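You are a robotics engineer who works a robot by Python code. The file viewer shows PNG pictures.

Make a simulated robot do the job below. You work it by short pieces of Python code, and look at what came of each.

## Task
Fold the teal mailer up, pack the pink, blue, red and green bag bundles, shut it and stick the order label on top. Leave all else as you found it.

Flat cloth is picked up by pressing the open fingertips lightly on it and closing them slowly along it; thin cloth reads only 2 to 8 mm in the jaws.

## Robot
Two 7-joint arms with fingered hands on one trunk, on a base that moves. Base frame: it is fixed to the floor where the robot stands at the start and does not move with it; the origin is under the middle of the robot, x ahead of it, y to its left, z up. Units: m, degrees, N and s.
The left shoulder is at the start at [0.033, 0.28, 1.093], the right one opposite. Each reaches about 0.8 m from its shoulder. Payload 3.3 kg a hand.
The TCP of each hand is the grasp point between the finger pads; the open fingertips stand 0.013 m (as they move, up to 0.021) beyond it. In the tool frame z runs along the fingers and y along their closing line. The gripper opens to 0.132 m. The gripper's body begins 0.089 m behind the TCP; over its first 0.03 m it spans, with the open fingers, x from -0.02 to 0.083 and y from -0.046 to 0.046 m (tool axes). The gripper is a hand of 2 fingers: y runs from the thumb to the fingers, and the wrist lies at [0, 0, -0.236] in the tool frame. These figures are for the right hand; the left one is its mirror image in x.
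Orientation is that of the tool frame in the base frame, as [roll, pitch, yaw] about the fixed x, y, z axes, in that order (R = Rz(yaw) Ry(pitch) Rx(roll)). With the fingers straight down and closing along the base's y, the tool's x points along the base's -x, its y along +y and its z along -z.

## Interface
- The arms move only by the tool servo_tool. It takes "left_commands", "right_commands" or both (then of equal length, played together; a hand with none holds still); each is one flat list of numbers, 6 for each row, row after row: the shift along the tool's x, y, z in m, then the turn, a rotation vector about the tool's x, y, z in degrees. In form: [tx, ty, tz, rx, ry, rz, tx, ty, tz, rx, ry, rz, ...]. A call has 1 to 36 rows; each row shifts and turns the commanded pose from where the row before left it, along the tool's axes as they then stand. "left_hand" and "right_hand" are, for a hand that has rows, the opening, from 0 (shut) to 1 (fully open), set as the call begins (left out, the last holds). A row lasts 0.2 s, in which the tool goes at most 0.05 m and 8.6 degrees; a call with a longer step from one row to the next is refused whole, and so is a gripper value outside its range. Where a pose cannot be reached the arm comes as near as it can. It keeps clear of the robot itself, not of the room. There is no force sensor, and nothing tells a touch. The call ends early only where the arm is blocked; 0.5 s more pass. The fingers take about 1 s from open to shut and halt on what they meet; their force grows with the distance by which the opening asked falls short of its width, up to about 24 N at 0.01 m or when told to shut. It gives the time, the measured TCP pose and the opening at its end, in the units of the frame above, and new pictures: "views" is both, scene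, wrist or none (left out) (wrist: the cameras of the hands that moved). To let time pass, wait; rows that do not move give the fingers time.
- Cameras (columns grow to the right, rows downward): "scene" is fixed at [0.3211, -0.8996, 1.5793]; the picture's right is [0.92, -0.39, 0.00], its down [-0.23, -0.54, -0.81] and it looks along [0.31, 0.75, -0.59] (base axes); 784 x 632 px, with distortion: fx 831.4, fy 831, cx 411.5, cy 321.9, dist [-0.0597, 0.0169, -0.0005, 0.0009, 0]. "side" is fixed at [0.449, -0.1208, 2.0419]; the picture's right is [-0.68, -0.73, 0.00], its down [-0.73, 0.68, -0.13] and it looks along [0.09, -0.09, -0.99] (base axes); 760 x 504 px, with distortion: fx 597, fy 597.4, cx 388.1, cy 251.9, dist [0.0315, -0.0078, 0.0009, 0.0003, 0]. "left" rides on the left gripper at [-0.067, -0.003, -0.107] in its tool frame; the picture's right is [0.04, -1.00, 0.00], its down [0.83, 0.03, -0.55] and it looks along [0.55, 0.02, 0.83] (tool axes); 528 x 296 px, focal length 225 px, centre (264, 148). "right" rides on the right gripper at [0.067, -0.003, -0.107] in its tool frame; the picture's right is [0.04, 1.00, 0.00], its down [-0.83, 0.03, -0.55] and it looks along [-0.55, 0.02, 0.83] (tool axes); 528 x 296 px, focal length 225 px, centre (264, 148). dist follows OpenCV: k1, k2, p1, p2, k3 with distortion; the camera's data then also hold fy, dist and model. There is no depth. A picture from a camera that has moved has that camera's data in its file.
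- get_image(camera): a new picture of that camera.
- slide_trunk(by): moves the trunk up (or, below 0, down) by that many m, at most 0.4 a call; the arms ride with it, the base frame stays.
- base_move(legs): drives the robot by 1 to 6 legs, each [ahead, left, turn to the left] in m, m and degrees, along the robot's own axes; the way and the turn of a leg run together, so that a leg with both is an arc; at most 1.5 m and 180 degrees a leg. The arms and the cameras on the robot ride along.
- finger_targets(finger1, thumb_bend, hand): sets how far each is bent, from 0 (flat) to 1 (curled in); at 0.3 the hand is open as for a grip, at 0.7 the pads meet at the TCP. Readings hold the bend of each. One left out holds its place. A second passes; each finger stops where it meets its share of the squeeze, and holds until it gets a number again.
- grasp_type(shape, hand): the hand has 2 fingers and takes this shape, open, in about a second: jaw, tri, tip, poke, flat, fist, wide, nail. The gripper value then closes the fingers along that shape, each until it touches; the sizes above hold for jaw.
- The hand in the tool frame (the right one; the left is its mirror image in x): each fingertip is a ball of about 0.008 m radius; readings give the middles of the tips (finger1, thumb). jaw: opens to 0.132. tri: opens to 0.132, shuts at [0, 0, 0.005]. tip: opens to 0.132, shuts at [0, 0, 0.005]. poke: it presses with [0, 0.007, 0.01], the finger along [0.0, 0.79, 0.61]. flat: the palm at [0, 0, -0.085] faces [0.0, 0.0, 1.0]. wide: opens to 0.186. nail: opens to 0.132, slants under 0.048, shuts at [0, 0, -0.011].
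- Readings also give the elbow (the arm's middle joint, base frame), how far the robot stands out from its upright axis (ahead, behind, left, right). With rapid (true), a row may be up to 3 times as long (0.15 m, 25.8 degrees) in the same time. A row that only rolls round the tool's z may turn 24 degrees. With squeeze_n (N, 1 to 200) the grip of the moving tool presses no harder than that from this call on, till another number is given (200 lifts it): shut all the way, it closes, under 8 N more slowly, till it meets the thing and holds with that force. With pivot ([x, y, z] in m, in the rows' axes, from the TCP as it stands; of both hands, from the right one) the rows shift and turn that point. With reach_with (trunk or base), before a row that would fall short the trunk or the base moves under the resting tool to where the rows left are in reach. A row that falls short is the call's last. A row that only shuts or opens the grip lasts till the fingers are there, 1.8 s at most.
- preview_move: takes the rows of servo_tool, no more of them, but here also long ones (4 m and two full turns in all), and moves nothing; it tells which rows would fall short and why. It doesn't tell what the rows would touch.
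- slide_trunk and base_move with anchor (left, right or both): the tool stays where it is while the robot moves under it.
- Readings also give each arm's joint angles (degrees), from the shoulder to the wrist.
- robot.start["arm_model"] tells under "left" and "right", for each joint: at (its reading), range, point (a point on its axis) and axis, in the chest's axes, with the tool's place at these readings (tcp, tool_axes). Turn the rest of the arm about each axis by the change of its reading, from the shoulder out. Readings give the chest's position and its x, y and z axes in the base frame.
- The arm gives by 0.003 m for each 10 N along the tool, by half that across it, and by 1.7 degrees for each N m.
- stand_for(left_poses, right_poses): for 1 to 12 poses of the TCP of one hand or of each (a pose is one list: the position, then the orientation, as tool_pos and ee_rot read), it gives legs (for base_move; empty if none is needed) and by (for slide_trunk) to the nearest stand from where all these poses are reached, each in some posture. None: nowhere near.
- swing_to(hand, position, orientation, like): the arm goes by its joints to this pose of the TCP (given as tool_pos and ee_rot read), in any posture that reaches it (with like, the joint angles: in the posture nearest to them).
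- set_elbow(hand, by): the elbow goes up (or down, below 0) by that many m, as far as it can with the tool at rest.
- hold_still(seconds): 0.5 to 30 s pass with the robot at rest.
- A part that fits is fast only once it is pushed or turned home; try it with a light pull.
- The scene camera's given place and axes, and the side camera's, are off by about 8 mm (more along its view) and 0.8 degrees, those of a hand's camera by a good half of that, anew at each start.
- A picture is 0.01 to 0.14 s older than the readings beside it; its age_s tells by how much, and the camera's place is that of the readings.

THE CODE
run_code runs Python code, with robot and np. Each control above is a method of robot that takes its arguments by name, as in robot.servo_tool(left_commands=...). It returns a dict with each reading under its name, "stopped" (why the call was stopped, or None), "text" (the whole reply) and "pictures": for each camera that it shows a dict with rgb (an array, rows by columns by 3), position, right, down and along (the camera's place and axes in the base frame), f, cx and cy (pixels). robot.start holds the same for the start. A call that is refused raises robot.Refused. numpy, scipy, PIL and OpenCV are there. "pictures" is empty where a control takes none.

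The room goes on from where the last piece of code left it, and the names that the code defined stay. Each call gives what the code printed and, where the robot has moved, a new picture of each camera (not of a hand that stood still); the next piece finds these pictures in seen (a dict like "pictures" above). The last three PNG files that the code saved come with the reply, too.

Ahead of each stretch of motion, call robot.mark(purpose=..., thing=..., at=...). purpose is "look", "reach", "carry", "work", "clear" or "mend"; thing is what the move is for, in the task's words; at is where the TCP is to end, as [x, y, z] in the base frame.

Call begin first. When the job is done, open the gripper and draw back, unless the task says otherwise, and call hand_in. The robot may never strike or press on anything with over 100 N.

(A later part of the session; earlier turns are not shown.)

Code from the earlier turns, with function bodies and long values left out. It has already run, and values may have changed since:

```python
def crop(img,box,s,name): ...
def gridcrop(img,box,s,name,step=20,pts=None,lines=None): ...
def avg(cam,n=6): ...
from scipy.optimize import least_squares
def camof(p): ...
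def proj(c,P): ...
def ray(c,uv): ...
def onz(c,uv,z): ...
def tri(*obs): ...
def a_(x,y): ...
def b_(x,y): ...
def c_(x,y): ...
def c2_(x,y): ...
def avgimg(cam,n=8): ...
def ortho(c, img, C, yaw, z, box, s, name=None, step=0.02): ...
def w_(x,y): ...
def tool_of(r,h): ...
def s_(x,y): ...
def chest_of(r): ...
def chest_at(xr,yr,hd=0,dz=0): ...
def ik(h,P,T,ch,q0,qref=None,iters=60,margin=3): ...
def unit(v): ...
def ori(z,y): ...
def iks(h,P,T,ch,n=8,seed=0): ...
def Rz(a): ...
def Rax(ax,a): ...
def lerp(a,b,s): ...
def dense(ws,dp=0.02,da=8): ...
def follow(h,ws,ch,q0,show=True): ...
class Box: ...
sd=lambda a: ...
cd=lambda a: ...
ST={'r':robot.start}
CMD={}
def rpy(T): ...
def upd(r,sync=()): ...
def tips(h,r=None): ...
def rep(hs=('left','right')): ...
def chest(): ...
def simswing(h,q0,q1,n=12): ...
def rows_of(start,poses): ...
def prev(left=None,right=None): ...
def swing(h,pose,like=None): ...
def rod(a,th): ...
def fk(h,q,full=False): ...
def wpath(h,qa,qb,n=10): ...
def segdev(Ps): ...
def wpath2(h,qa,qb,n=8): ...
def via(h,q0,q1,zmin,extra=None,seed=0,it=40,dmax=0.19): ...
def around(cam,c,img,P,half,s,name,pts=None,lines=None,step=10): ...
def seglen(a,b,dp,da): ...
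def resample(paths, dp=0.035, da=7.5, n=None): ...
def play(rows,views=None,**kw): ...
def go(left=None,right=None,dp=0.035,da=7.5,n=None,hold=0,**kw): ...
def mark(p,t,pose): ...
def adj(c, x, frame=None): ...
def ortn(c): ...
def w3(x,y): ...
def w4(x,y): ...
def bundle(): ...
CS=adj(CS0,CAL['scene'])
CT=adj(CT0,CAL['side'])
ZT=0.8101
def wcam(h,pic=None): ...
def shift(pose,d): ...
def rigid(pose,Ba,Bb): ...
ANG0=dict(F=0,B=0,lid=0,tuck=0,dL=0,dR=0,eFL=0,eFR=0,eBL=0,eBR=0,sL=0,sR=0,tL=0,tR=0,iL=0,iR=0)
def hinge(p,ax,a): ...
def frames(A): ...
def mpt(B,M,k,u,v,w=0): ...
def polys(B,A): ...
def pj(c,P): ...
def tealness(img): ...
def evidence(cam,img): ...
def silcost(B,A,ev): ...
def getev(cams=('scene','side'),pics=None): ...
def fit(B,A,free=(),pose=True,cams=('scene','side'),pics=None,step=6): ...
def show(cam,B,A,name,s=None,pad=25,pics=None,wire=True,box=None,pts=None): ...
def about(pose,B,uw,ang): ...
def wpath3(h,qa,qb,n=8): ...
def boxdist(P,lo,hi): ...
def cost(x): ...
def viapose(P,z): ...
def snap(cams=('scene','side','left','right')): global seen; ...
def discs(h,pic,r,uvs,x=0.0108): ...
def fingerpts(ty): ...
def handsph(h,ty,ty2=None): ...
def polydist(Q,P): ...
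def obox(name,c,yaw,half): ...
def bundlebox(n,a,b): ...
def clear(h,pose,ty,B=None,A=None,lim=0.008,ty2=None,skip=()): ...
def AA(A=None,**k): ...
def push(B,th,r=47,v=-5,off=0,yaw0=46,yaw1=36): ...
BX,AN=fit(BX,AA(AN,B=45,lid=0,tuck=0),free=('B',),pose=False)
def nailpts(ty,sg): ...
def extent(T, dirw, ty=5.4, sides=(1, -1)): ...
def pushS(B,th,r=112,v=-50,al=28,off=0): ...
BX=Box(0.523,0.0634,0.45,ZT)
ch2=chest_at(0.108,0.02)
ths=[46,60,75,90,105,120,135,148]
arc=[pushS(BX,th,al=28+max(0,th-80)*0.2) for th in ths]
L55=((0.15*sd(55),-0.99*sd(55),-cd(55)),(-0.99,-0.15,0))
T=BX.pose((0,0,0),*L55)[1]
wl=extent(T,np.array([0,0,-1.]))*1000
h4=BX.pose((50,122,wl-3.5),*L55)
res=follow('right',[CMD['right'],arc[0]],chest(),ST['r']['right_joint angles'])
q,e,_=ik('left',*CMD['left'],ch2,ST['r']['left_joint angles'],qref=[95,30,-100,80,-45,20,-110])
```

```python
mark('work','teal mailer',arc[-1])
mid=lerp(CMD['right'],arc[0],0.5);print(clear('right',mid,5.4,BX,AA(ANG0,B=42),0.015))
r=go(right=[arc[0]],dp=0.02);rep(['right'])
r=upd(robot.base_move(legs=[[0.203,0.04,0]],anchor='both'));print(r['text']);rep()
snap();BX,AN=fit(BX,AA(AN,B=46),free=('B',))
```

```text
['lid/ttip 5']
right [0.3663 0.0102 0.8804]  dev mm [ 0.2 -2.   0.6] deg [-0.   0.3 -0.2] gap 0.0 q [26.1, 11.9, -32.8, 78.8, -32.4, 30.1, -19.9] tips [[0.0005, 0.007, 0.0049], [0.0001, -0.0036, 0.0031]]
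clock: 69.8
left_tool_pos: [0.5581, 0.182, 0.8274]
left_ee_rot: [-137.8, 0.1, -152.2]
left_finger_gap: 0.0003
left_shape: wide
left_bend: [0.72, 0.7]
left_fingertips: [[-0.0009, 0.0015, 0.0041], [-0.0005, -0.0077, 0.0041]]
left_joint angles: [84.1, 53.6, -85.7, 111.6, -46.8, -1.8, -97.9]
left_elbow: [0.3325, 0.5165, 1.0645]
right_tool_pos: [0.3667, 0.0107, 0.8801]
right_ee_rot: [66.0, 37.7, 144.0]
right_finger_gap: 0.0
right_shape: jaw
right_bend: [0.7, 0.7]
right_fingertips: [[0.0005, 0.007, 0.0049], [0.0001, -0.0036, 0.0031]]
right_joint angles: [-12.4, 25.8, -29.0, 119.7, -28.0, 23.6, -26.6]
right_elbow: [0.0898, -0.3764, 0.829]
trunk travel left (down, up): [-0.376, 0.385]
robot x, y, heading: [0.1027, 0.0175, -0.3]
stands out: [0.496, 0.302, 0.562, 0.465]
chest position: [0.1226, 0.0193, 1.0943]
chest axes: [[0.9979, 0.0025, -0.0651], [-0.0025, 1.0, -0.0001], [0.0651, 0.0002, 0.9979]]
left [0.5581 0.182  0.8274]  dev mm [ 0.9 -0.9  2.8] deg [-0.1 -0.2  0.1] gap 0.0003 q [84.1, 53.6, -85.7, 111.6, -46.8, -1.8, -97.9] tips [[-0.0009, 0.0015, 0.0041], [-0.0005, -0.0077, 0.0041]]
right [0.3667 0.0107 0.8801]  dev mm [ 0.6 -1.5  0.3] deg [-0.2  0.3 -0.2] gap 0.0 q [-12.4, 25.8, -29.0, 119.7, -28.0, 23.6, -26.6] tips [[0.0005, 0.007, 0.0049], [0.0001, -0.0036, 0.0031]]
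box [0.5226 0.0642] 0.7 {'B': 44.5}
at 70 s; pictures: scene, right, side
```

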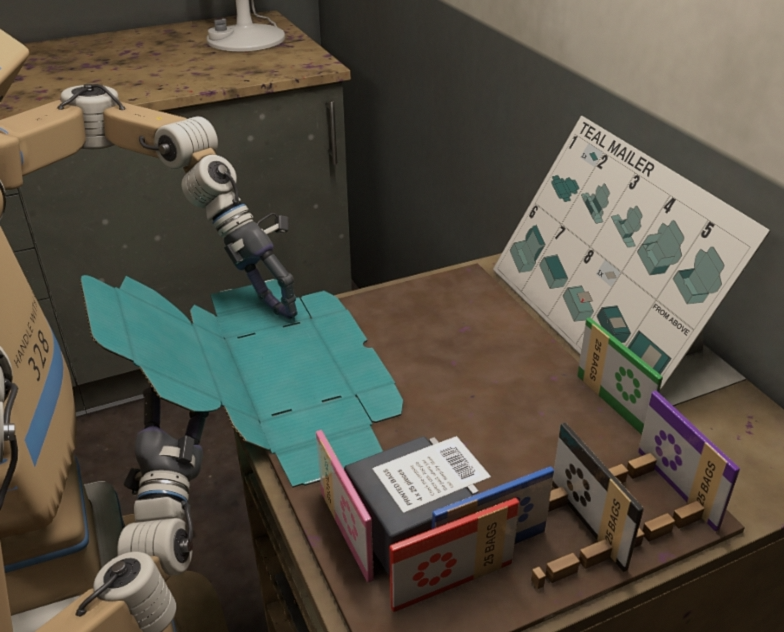

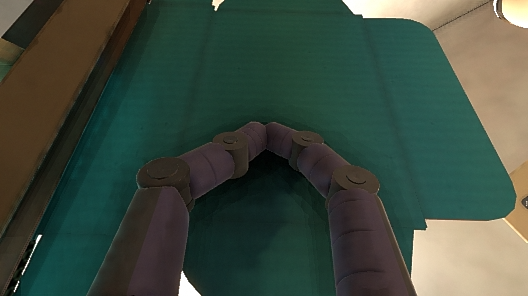

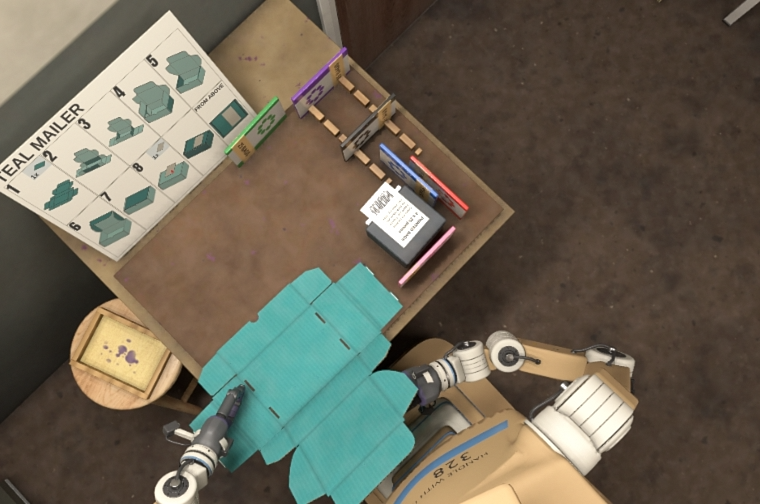

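```python
BX=Box(0.5228,0.0638,0.55,ZT)
DOWN=np.array([0,0,-1.])
def oncontact(pose,press,ty=5.4): p=pose[0].copy();p[2]=ZT+extent(pose[1],DOWN,ty)-press;return (p,pose[1])
h4=oncontact(BX.pose((48,120,0),*L55),0.004)
lw=[oncontact(lerp(CMD['left'],h4,s),0.004) for s in np.linspace(0,1,7)[1:]]
for l in lw: print(l[0],clear('left',l,5.4,BX,AA(B=60),0.006))
ths=[60,75,90,105,120,135,148];vs=[-40,-15,15,30,35,35,35]
arc=[pushS(BX,th,v=v,al=30+max(0,th-80)*0.2) for th,v in zip(ths,vs)]
for th,p in zip(ths,arc): print(th,p[0],clear('right',p,5.4,BX,AA(ANG0,B=th),0.015),clear('left',h4,5.4,BX,AA(ANG0,B=th+3),0.006))
prev(left=lw+[h4]*7,right=[CMD['right']]*6+arc);
follow('right',arc,chest(),ST['r']['right_joint angles']);
```

```text
[0.5593 0.1831 0.8256] ['sL/ftip -0', 'mat/ftip 1']
[0.5613 0.1833 0.8259] ['sL/ftip 1', 'mat/ftip 2']
[0.5634 0.1836 0.8256] ['sL/ftip 1', 'mat/ftip 3']
[0.5655 0.1838 0.8247] ['sL/ftip 1', 'mat/ftip 3']
[0.5676 0.184  0.8232] ['sL/ftip 1', 'mat/ftip 2']
[0.5696 0.1843 0.8212] ['sL/ftip -0', 'mat/ftip 1']
60 [0.3852 0.0225 0.8988] ['lid/ftip 5'] ['sL/ftip -0', 'mat/ftip 1']
75 [0.4105 0.0477 0.9136] ['lid/ftip 5'] ['sL/ftip -0', 'mat/ftip 1']
90 [0.4382 0.078  0.9214] ['lid/ftip 5'] ['sL/ftip -0', 'mat/ftip 1']
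105 [0.467  0.0933 0.9217] ['lid/ttip 5'] ['sL/ftip -0', 'mat/ftip 1']
120 [0.4951 0.0985 0.9146] ['lid/ftip 6'] ['sL/ftip -0', 'mat/ftip 1']
135 [0.5206 0.0988 0.9006] ['lid/ftip 6'] ['sL/ftip -0', 'mat/ftip 1']
148 [0.5392 0.099  0.8835] ['lid/ftip 6'] ['sL/ftip -0', 'mat/ftip 1']
every row is in reach
left fingertips at the last pose, as now bent (base frame): [[0.57, 0.179, 0.822], [0.579, 0.18, 0.822]]
right fingertips at the last pose, as now bent (base frame): [[0.548, 0.1, 0.884], [0.539, 0.1, 0.879]]
    0 [0.385 0.022 0.899] [-13.  22. -28. 127. -26.   9. -12.] err 0.0000 elbow [ 0.09 -0.36  0.82]
    1 [0.41  0.048 0.914] [ -7.  18. -32. 132. -25. -10.   6.] err 0.0000 elbow [ 0.12 -0.34  0.81]
    2 [0.438 0.078 0.921] [  3.  13. -38. 132. -23. -29.  21.] err 0.0000 elbow [ 0.16 -0.31  0.8 ]
    3 [0.467 0.093 0.922] [ 15.  10. -41. 131. -25. -44.  44.] err 0.0000 elbow [ 0.22 -0.29  0.81]
    4 [0.495 0.099 0.915] [ 33.  11. -43. 126. -43. -52.  83.] err 0.0000 elbow [ 0.3  -0.29  0.85]
    5 [0.521 0.099 0.901] [ 51.  12. -48. 116. -60. -45. 119.] err 0.0000 elbow [ 0.37 -0.3   0.91]
    6 [0.539 0.099 0.883] [ 63.  12. -55. 105. -64. -34. 135.] err 0.0000 elbow [ 0.4  -0.3   0.96]
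at 70 s; pictures: scene, side
```

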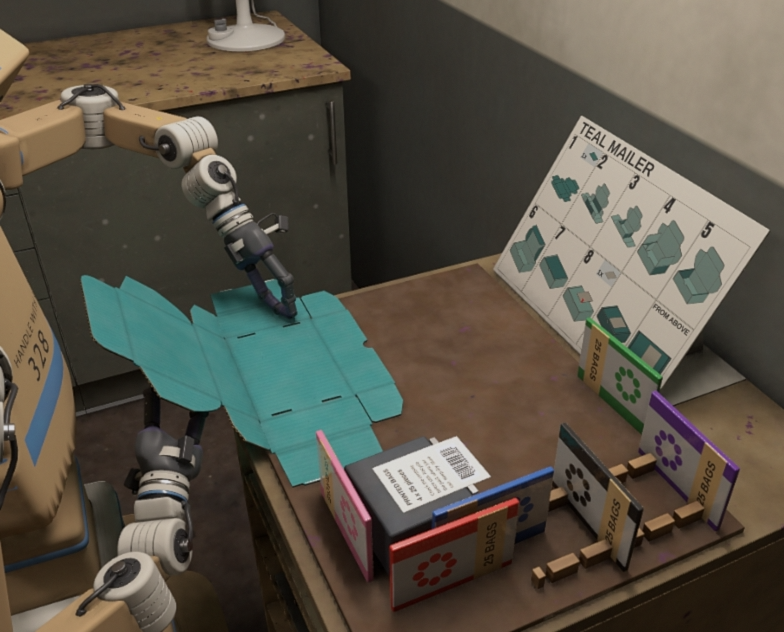

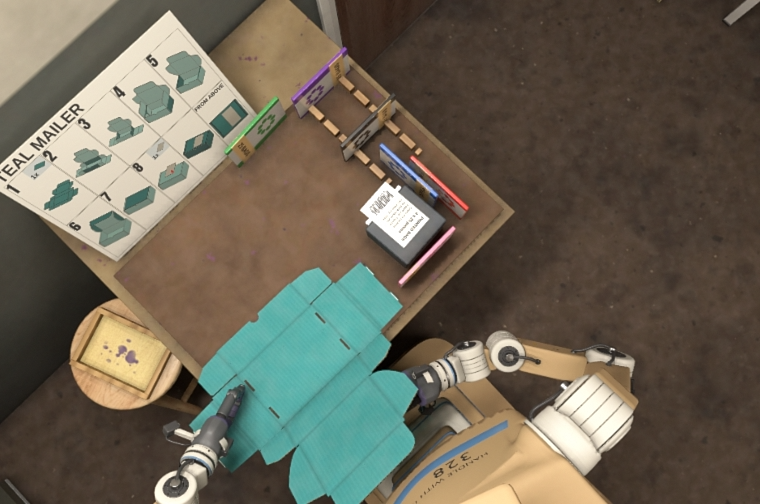

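```python
rw=[lerp(CMD['right'],arc[0],s) for s in np.linspace(0,1,7)[1:]]
r=go(left=lw,right=rw,dp=0.02);rep()
r=go(right=arc[1:5],dp=0.018);rep();print(r['right_elbow'])
snap();BX,AN=fit(BX,AA(AN,B=120),free=('B','lid'))
```

```text
left [0.5722 0.1835 0.8255]  dev mm [ 2.6 -0.8  4.3] deg [-0.3 -0.2  0.1] gap 0.0003 q [71.5, 50.7, -73.3, 89.1, -48.5, 25.0, -40.4] tips [[0.0005, 0.0033, 0.005], [-0.0005, -0.0077, 0.0041]]
right [0.3843 0.0206 0.9005]  dev mm [-0.9 -1.9  1.7] deg [-0.1  0.2 -0.3] gap 0.0 q [-13.8, 22.2, -27.6, 127.5, -26.0, 9.4, -11.7] tips [[0.0005, 0.007, 0.0049], [-0.0005, -0.0028, 0.0034]]
left [0.5723 0.1839 0.8255]  dev mm [ 2.7 -0.4  4.3] deg [-0.1 -0.3  0. ] gap 0.0003 q [71.5, 50.8, -73.2, 89.6, -48.5, 24.8, -40.2] tips [[0.0005, 0.0033, 0.005], [-0.0005, -0.0077, 0.0041]]
right [0.4954 0.0971 0.9153]  dev mm [ 0.3 -1.4  0.7] deg [-0.2  0.2 -0.3] gap 0.0 q [27.0, 3.5, -34.0, 125.7, -53.1, -53.7, 79.8] tips [[0.0005, 0.007, 0.0049], [0.0, -0.0031, 0.004]]
[0.2771, -0.2613, 0.835]
box [0.546  0.0646] 4.8 {'B': 105.0, 'lid': 7.9}
at 75 s; pictures: scene, right, left, side
```

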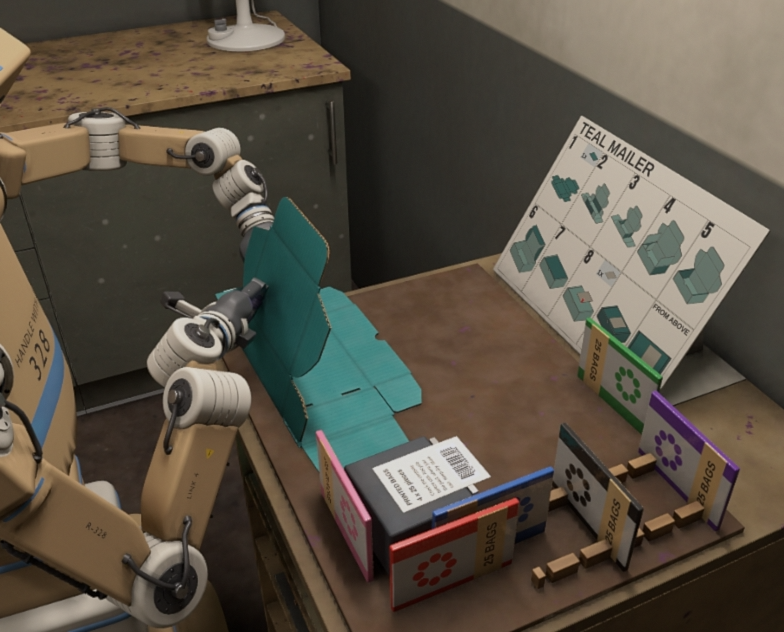

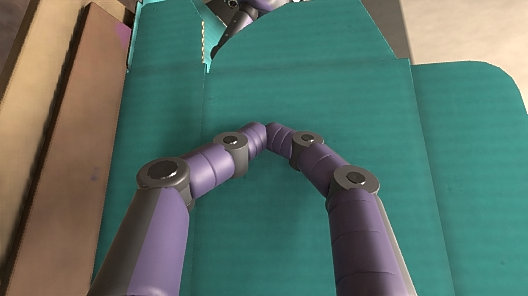

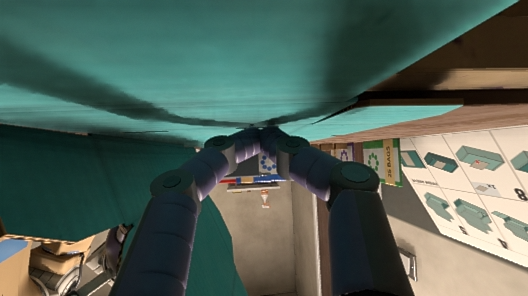

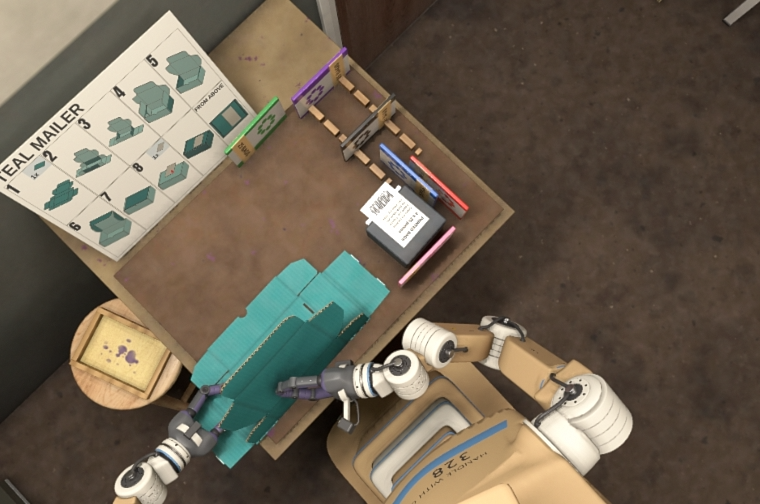

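```python
for b0,l0 in ((110,0),(105,8)):
    Bt,At=fit(BX,AA(AN,B=b0,lid=l0,tuck=0),free=('B',) if l0==0 else ('B','lid'));print(silcost(Bt,At,getev()))
    if l0==0: BX,AN=Bt,At
show('scene',BX,AN,'a.png',pts=tips('right'));show('side',BX,AN,'b.png');show('right',BX,AN,'c.png')
```

```text
box [0.546  0.0657] 5.18 {'B': 110.8}
-44397.93
box [0.546  0.0657] 5.18 {'B': 105.4, 'lid': 7.6}
-44469.64
at 75 s; pictures: a.png, b.png, c.png
```

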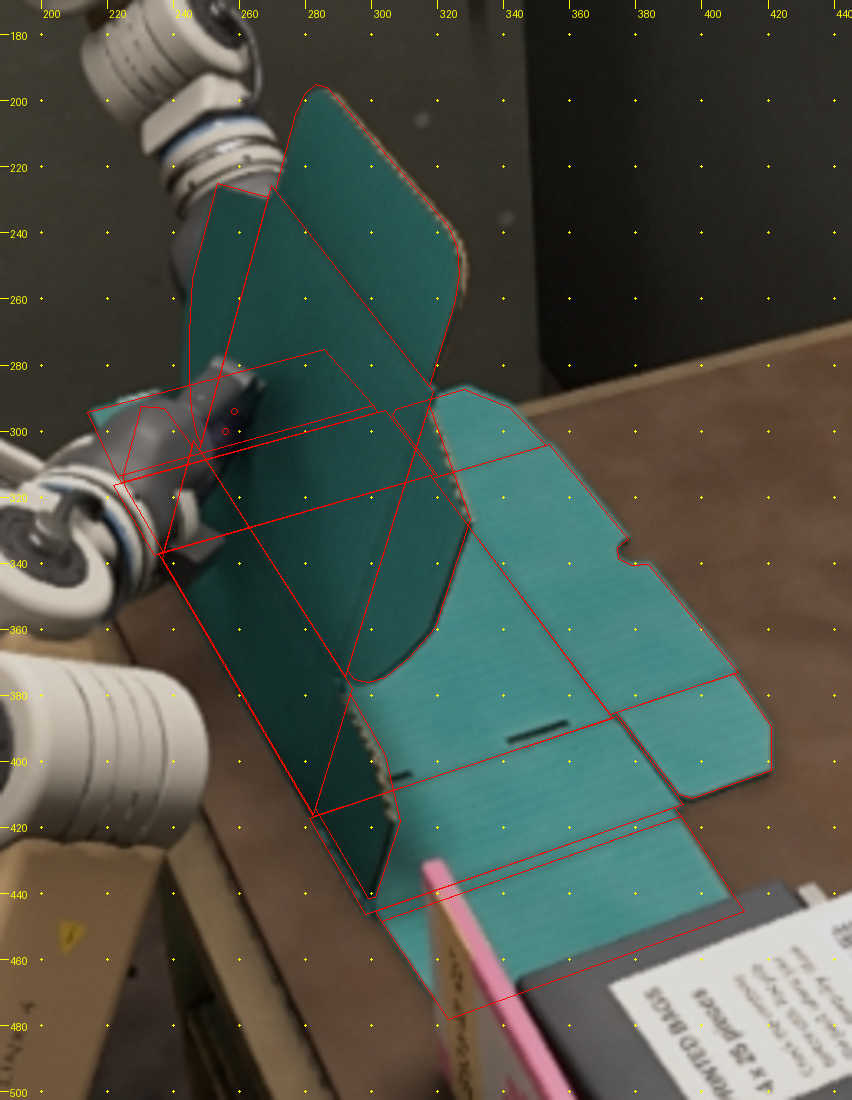

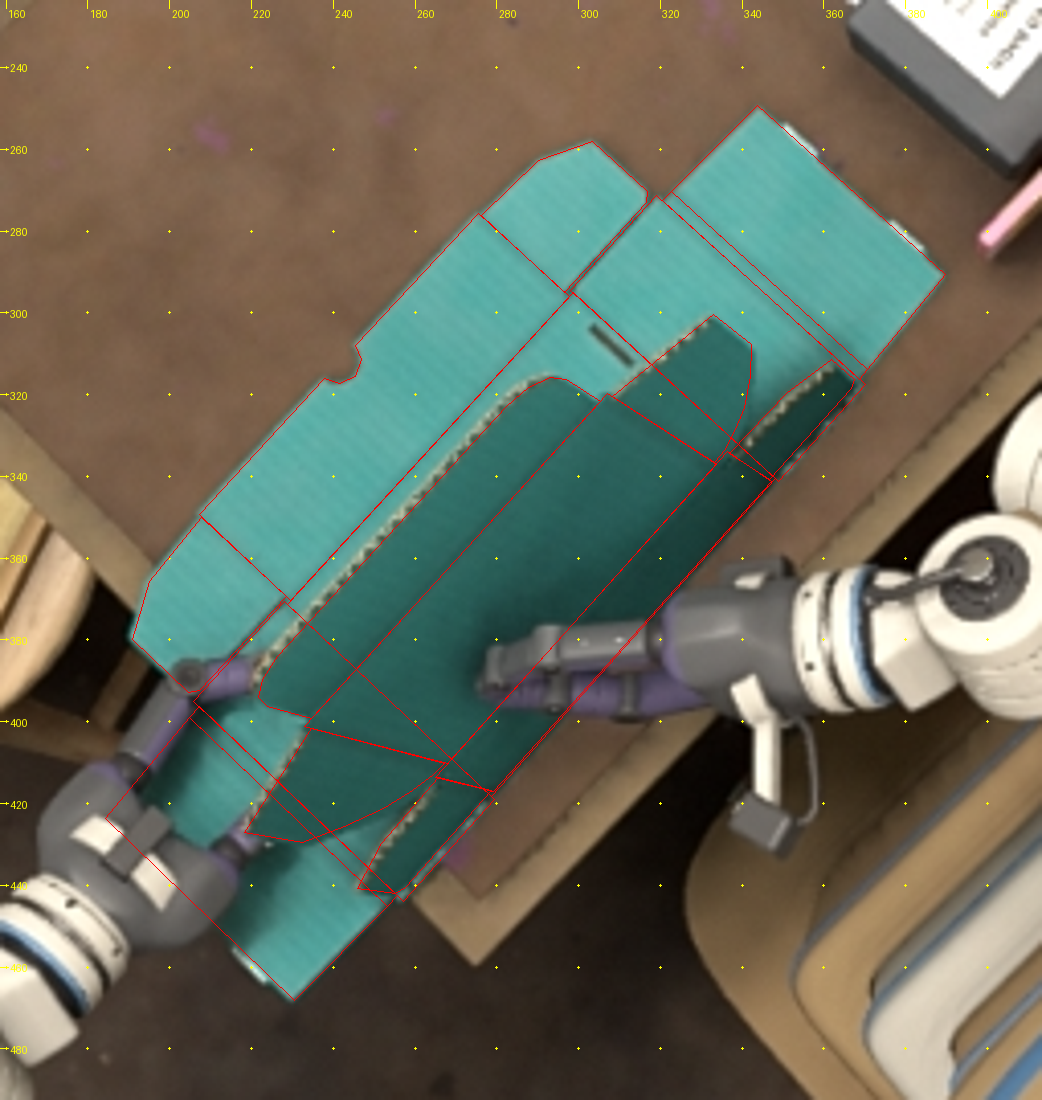

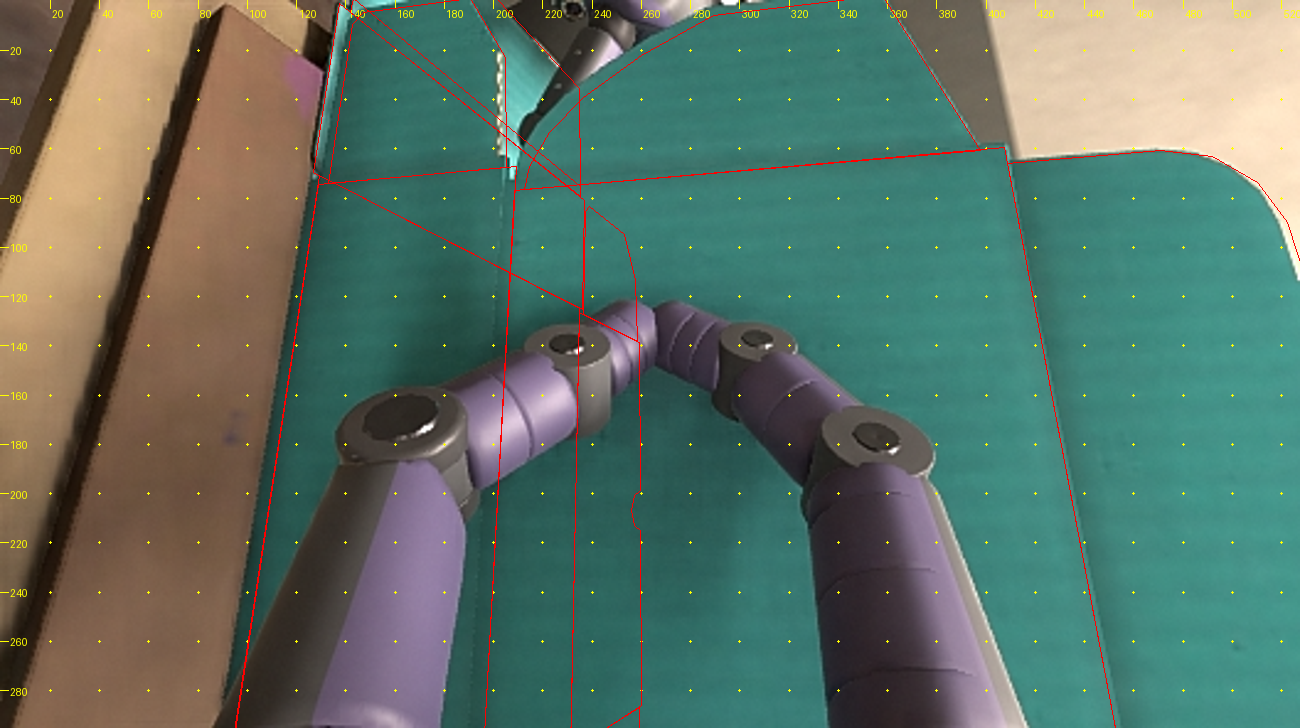

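```python
ths=[122,134,144,152];sl=[2,5,7,8]
arc=[pushS(Box(BX.c[0]+s/1000,BX.c[1],BX.yaw+s/10,ZT),th,v=35,al=38+(th-120)*0.2) for th,s in zip(ths,sl)]
for th,p,s in zip(ths,arc,sl): print(th,p[0],clear('right',p,5.4,Box(BX.c[0]+s/1000,BX.c[1],BX.yaw,ZT),AA(ANG0,B=th),0.015),clear('left',CMD['left'],5.4,BX,AA(ANG0,B=th),0.006))
prev(right=arc)
r=go(right=arc,dp=0.022);rep();print(r['right_elbow'])
snap();BX,AN=fit(BX,AA(AN,B=148),free=('B','lid'))
show('scene',BX,AN,'a.png',pts=tips('right'))
```

```text
122 [0.5211 0.0983 0.9131] ['lid/ttip 6'] ['base/ftip 4', 'sL/ftip -0', 'mat/ftip 1']
134 [0.5442 0.1002 0.9017] ['lid/ttip 6'] ['base/ftip 4', 'sL/ftip -0', 'mat/ftip 1']
144 [0.5609 0.1017 0.8892] ['lid/ttip 6'] ['base/ftip 4', 'sL/ftip -0', 'mat/ftip 1']
152 [0.572  0.1027 0.8774] ['lid/ttip 7'] ['base/ftip 4', 'sL/ftip -0', 'mat/ftip 1']
every row is in reach
right fingertips at the last pose, as now bent (base frame): [[0.58, 0.105, 0.877], [0.572, 0.104, 0.873]]
left [0.5722 0.184  0.8255]  dev mm [ 2.6 -0.3  4.3] deg [-0.1 -0.4  0. ] gap 0.0003 q [71.5, 50.8, -73.3, 89.6, -48.5, 24.7, -40.3] tips [[0.0005, 0.0033, 0.005], [-0.0005, -0.0077, 0.0041]]
right [0.5722 0.1025 0.8798]  dev mm [ 0.2 -0.2  2.4] deg [-0.1  0.5 -0.1] gap 0.0 q [60.9, 3.8, -39.6, 86.7, -74.8, -28.9, 120.0] tips [[0.0005, 0.007, 0.0049], [-0.0002, -0.0022, 0.0038]]
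[0.3985, -0.2632, 0.954]
box [0.5558 0.0627] 9.67 {'B': 163.0, 'lid': -6.0}
at 77 s; pictures: scene, right, side, a.png
```

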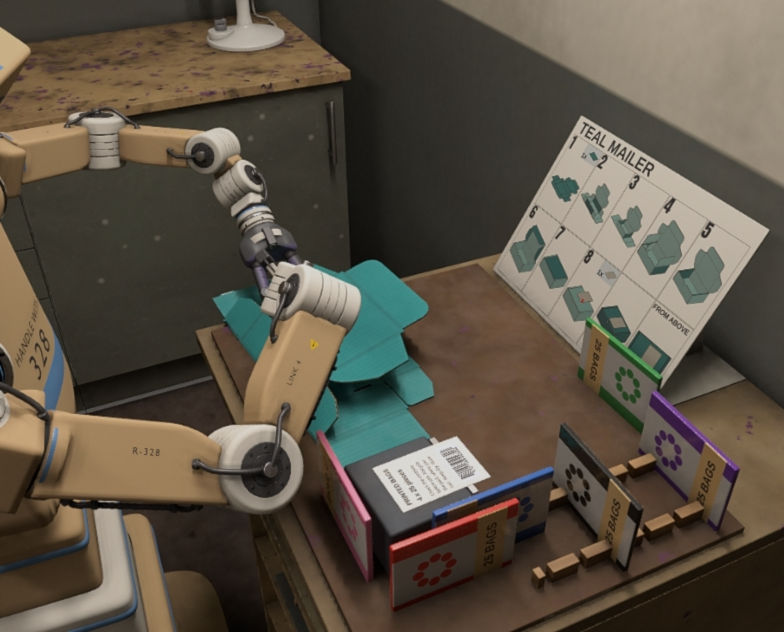

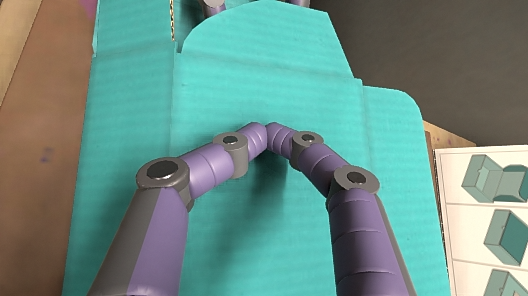

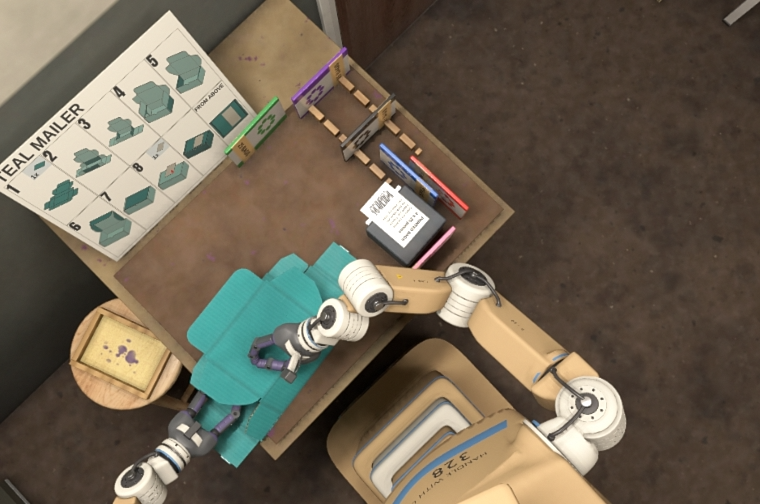

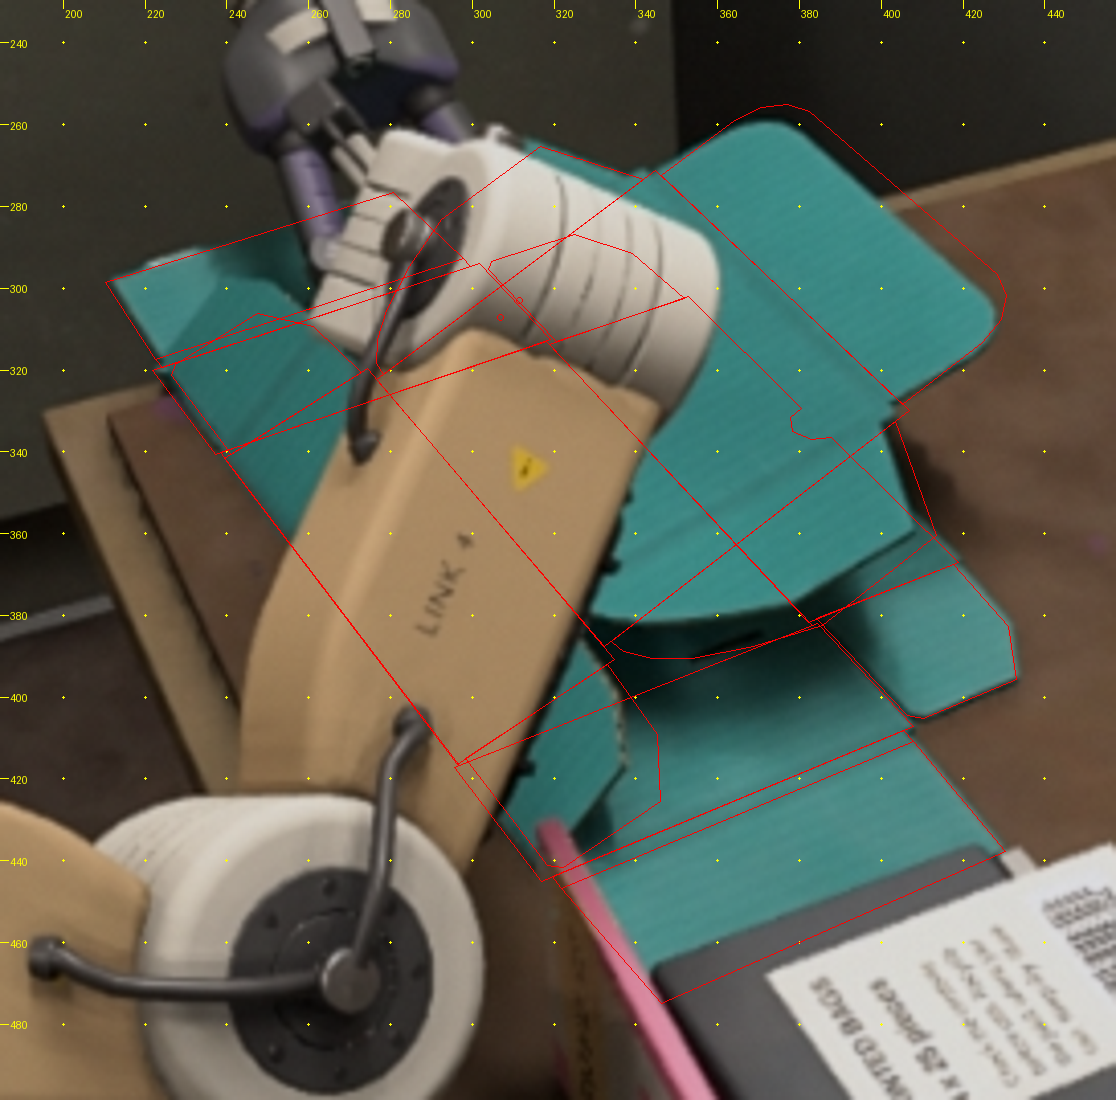

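```python
def camn(n,pics=None): return {'scene':CS,'side':CT}.get(n) or wcam(n,(pics or seen)[n])
def pfit(B,A,obs,free=(),pose=True,prior=0.02):
    x0=np.array(([B.c[0]*1000,B.c[1]*1000,B.yaw] if pose else [])+[A[k] for k in free],float)
    def un(x):
        Bb=Box(x[0]/1000,x[1]/1000,x[2],B.c[2]) if pose else B
        Aa=dict(A);Aa.update({k:float(v) for k,v in zip(free,x[3 if pose else 0:])});return Bb,Aa
    def f(x):
        Bb,Aa=un(x);M=frames(Aa)
        return np.r_[np.concatenate([pj(camn(c),mpt(Bb,M,k,u,v)[None])[0]-uv for c,k,u,v,uv in obs]),(x-x0)*prior]
    r=least_squares(f,x0);Bb,Aa=un(r.x)
    print('box',Bb.c[:2].round(4),round(Bb.yaw,2),{k:round(Aa[k],1) for k in free},'res',r.fun[:2*len(obs)].round(1));return Bb,Aa
obs=[('scene','eBR',-114,-165.5,(338.1,417.4)),('scene','dR',-242,-146.5,(408,360)),('scene','dR',-193,-146.5,(377.7,377.1)),('scene','lid',-267,-92.5,(403.8,328.7)),
 ('scene','eFR',114,-165.5,(433.1,395.4)),('scene','iL',-64,235,(210.5,298.5)),('side','iL',-64,235,(230,466))]
BX,AN=pfit(BX,AA(AN,B=145,lid=10),obs,free=('B','lid'))
show('side',BX,AN,'a.png');show('right',BX,AN,'b.png')
```

```text
box [0.5574 0.0661] 8.64 {'B': 139.7, 'lid': 27.0} res [-0.2 -0.   0.4 -1.3  0.5 -0.6 -0.4  1.3 -1.   0.2  2.7 -2.3  3.3  1.3]
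at 77 s; pictures: a.png, b.png
```

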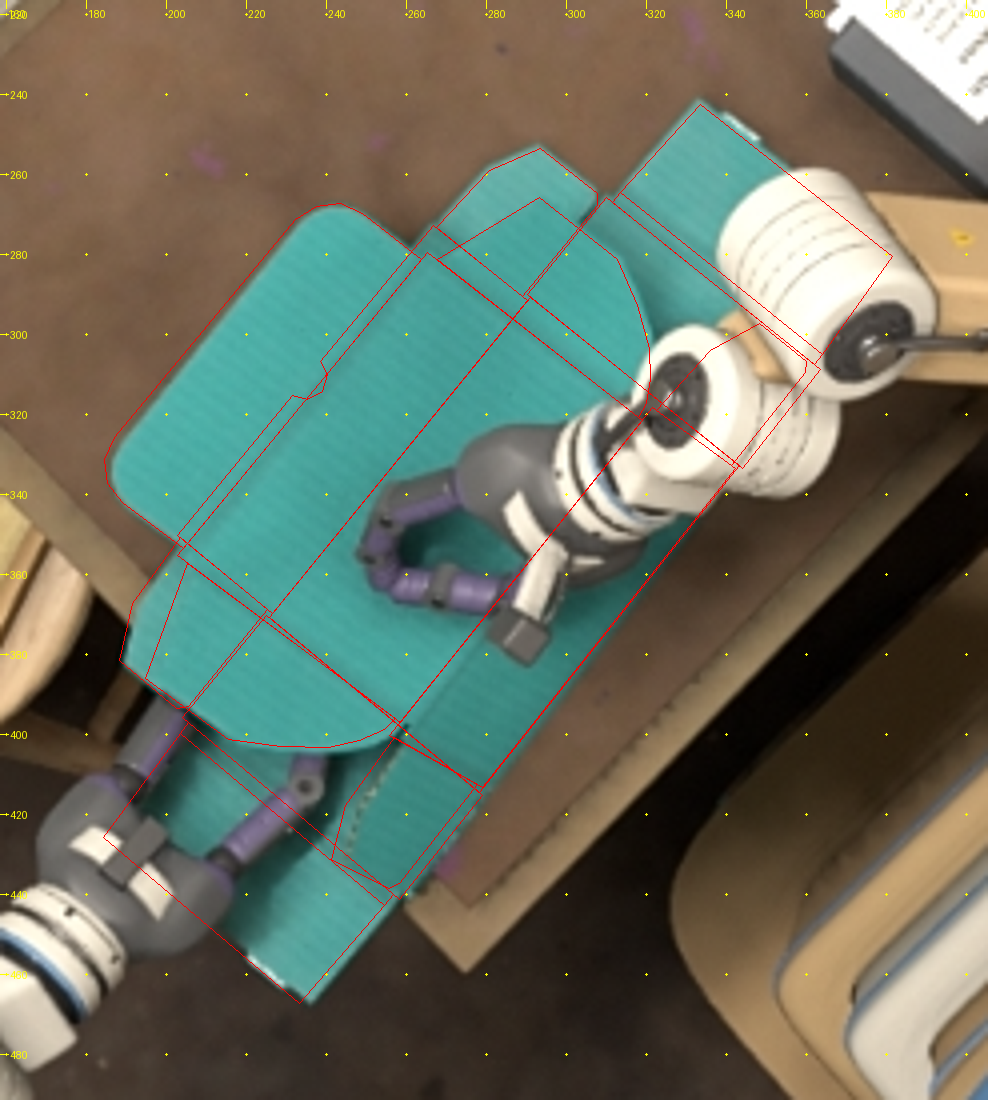

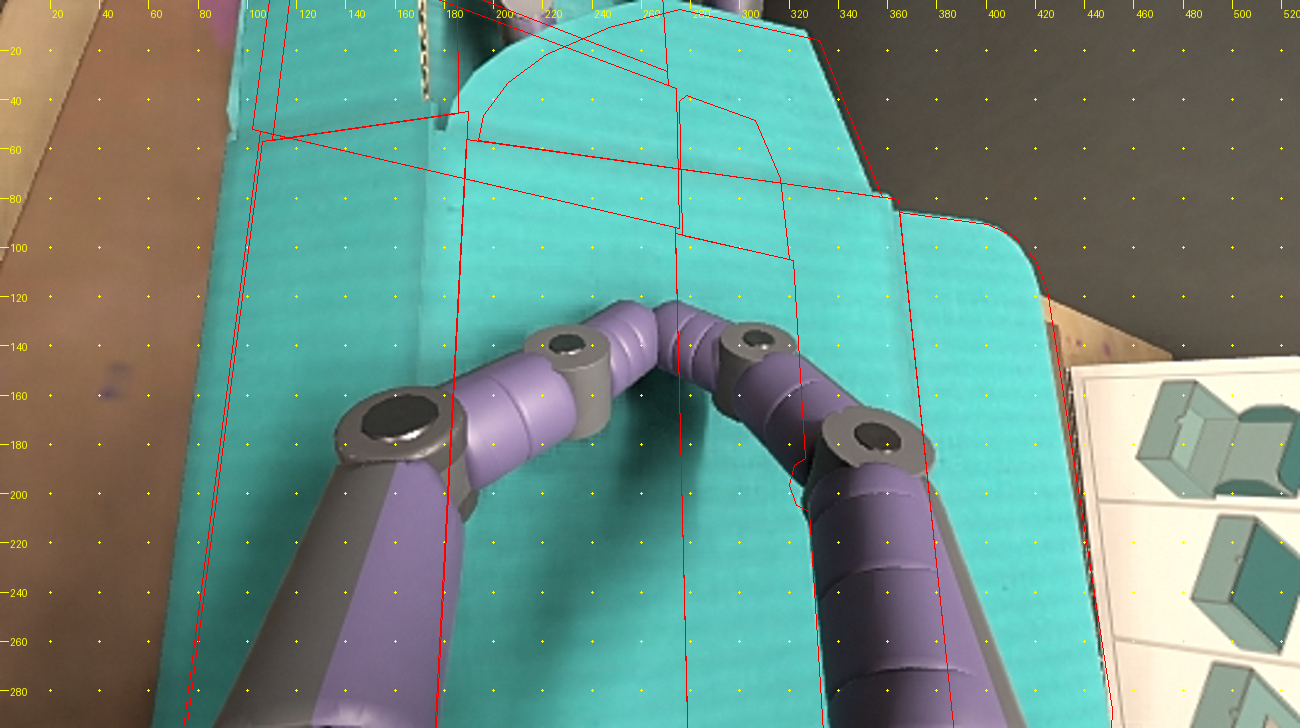

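```python
BX=Box(0.556,0.065,9.2,ZT)
T=CMD['right'][1]
def onlid(B,T,thB,thL,s,v):
    top=np.array([-69-64*cd(thB),v,-0.75+64*sd(thB)]);a=thB+thL
    n=np.array([sd(a),0,cd(a)]);rad=np.array([-cd(a),0,sd(a)])
    return (B.p(*(top+rad*s-n*(extent(T,B.d(*n))*1000+0.9))),T)
print(BX.loc(CMD['right'][0]),BX.loc(onlid(BX,T,138,28,50,35)[0]))
w=[onlid(BX,T,143,22,32,33),onlid(BX,T,148,16,18,32),onlid(BX,T,153,12,10,32)]
for p in w: print(BX.loc(p[0]),clear('right',p,5.4,BX,AA(B=150,lid=14),0.01))
prev(right=w)
mark('work','teal mailer',w[-1])
r=go(right=w,dp=0.011,hold=3);rep();print(r['right_elbow'])
snap();show('scene',BX,AA(B=152,lid=12),'a.png',wire=False,box=(200,240,460,480));show('side',BX,AA(B=152,lid=12),'b.png')
```

```text
[21.78   34.704  67.3051] [22.4342 35.     72.7878]
[ 8.0739 33.     64.5159] []
[-2.6718 32.     56.4337] ['lid/ttip 9']
[-7.2647 32.     49.3611] ['B/ttip 5', 'lid/ttip 3']
every row is in reach
right fingertips at the last pose, as now bent (base frame): [[0.552, 0.098, 0.859], [0.543, 0.096, 0.856]]
left [0.5721 0.1839 0.8254]  dev mm [ 2.5 -0.4  4.2] deg [-0.1 -0.3 -0.1] gap 0.0003 q [71.4, 50.8, -73.3, 89.6, -48.4, 24.8, -40.4] tips [[0.0005, 0.0033, 0.005], [-0.0005, -0.0077, 0.0041]]
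right [0.5474 0.095  0.8668]  dev mm [ 3.7 -0.4  7.3] deg [ 0.4 -0.  -0.4] gap 0.0 q [59.3, 9.7, -46.9, 96.5, -69.4, -27.7, 125.6] tips [[0.0003, 0.0098, 0.0057], [-0.0002, 0.0026, 0.0006]]
[0.3946, -0.2888, 0.9485]
at 78 s; pictures: scene, right, side, a.png, b.png
```

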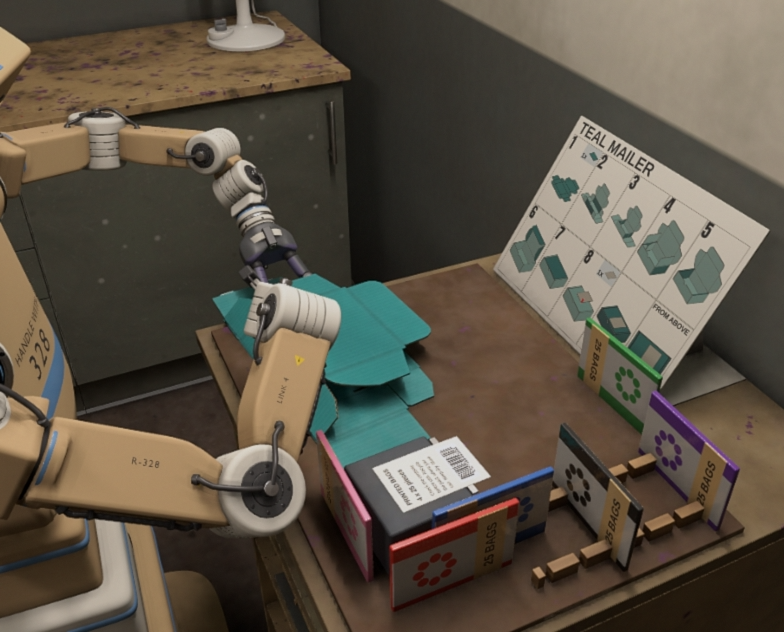

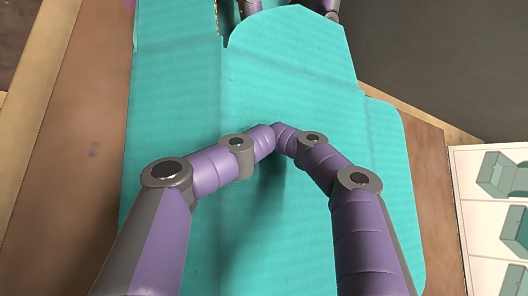

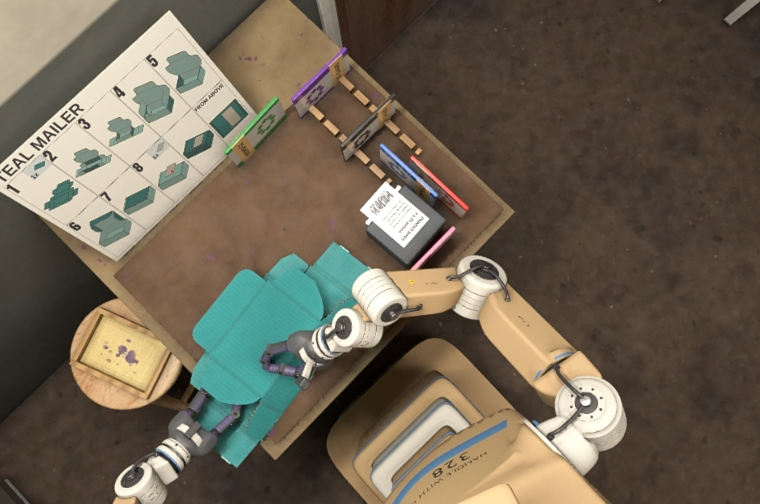

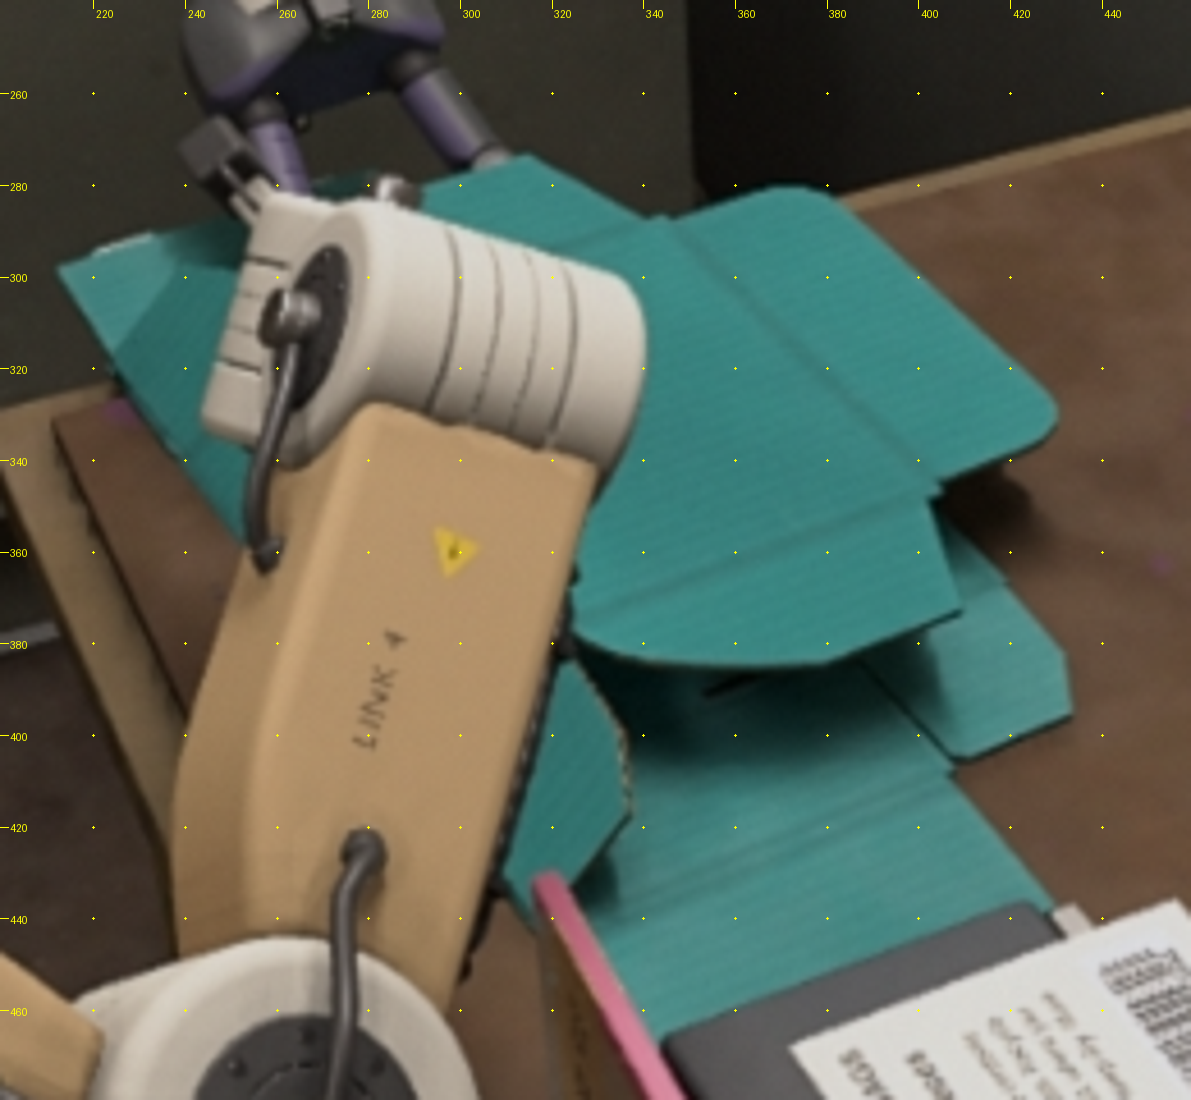

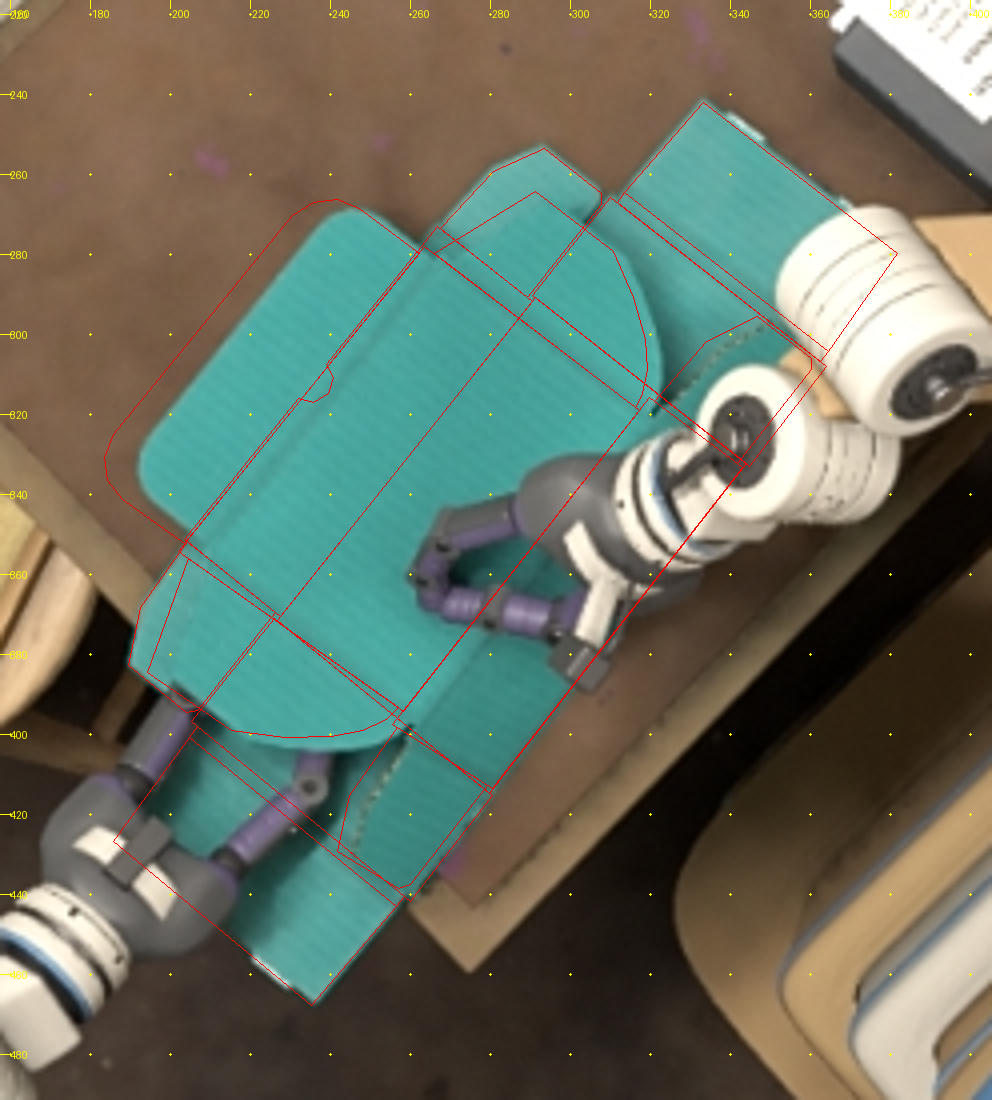

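```python
BX=Box(0.556,0.065,9.2,ZT)
def pushL(B,thB,thL,s,v,al):
    T=pushS(B,thB+thL,al=al)[1];return onlid(B,T,thB,thL,s,v)
w=[onlid(BX,CMD['right'][1],133,28,25,32),pushL(BX,120,22,30,30,40),pushL(BX,105,18,32,20,35),pushL(BX,90,15,35,5,31),pushL(BX,72,12,35,-15,30),pushL(BX,55,10,35,-35,30)]
prev(right=w)
mark('clear','teal mailer',w[-1])
r=go(right=w,dp=0.02);rep();print(r['right_elbow'])
snap();BX,AN=fit(BX,AA(AN,B=70,lid=12),free=('B','lid'))
show('scene',BX,AN,'a.png',pts=tips('right'));show('side',BX,AN,'b.png')
```

```text
every row is in reach
right fingertips at the last pose, as now bent (base frame): [[0.428, 0.012, 0.897], [0.429, 0.008, 0.889]]
left [0.5722 0.1839 0.8255]  dev mm [ 2.6 -0.4  4.3] deg [-0.  -0.3  0. ] gap 0.0003 q [71.6, 50.8, -73.3, 89.5, -48.6, 24.8, -40.3] tips [[0.0005, 0.0033, 0.005], [-0.0005, -0.0077, 0.0041]]
right [0.4297 0.0061 0.8863]  dev mm [ 0.5 -2.9 -0.8] deg [-0.   0.2 -0.3] gap 0.0 q [7.0, 35.7, -40.8, 118.5, -16.3, 17.2, 7.8] tips [[-0.0002, 0.0083, 0.0052], [-0.0006, -0.0018, 0.0033]]
[0.1774, -0.4162, 0.8443]
box [0.5568 0.062 ] 9.82 {'B': 71.9, 'lid': 19.5}
at 81 s; pictures: scene, right, side, a.png, b.png
```

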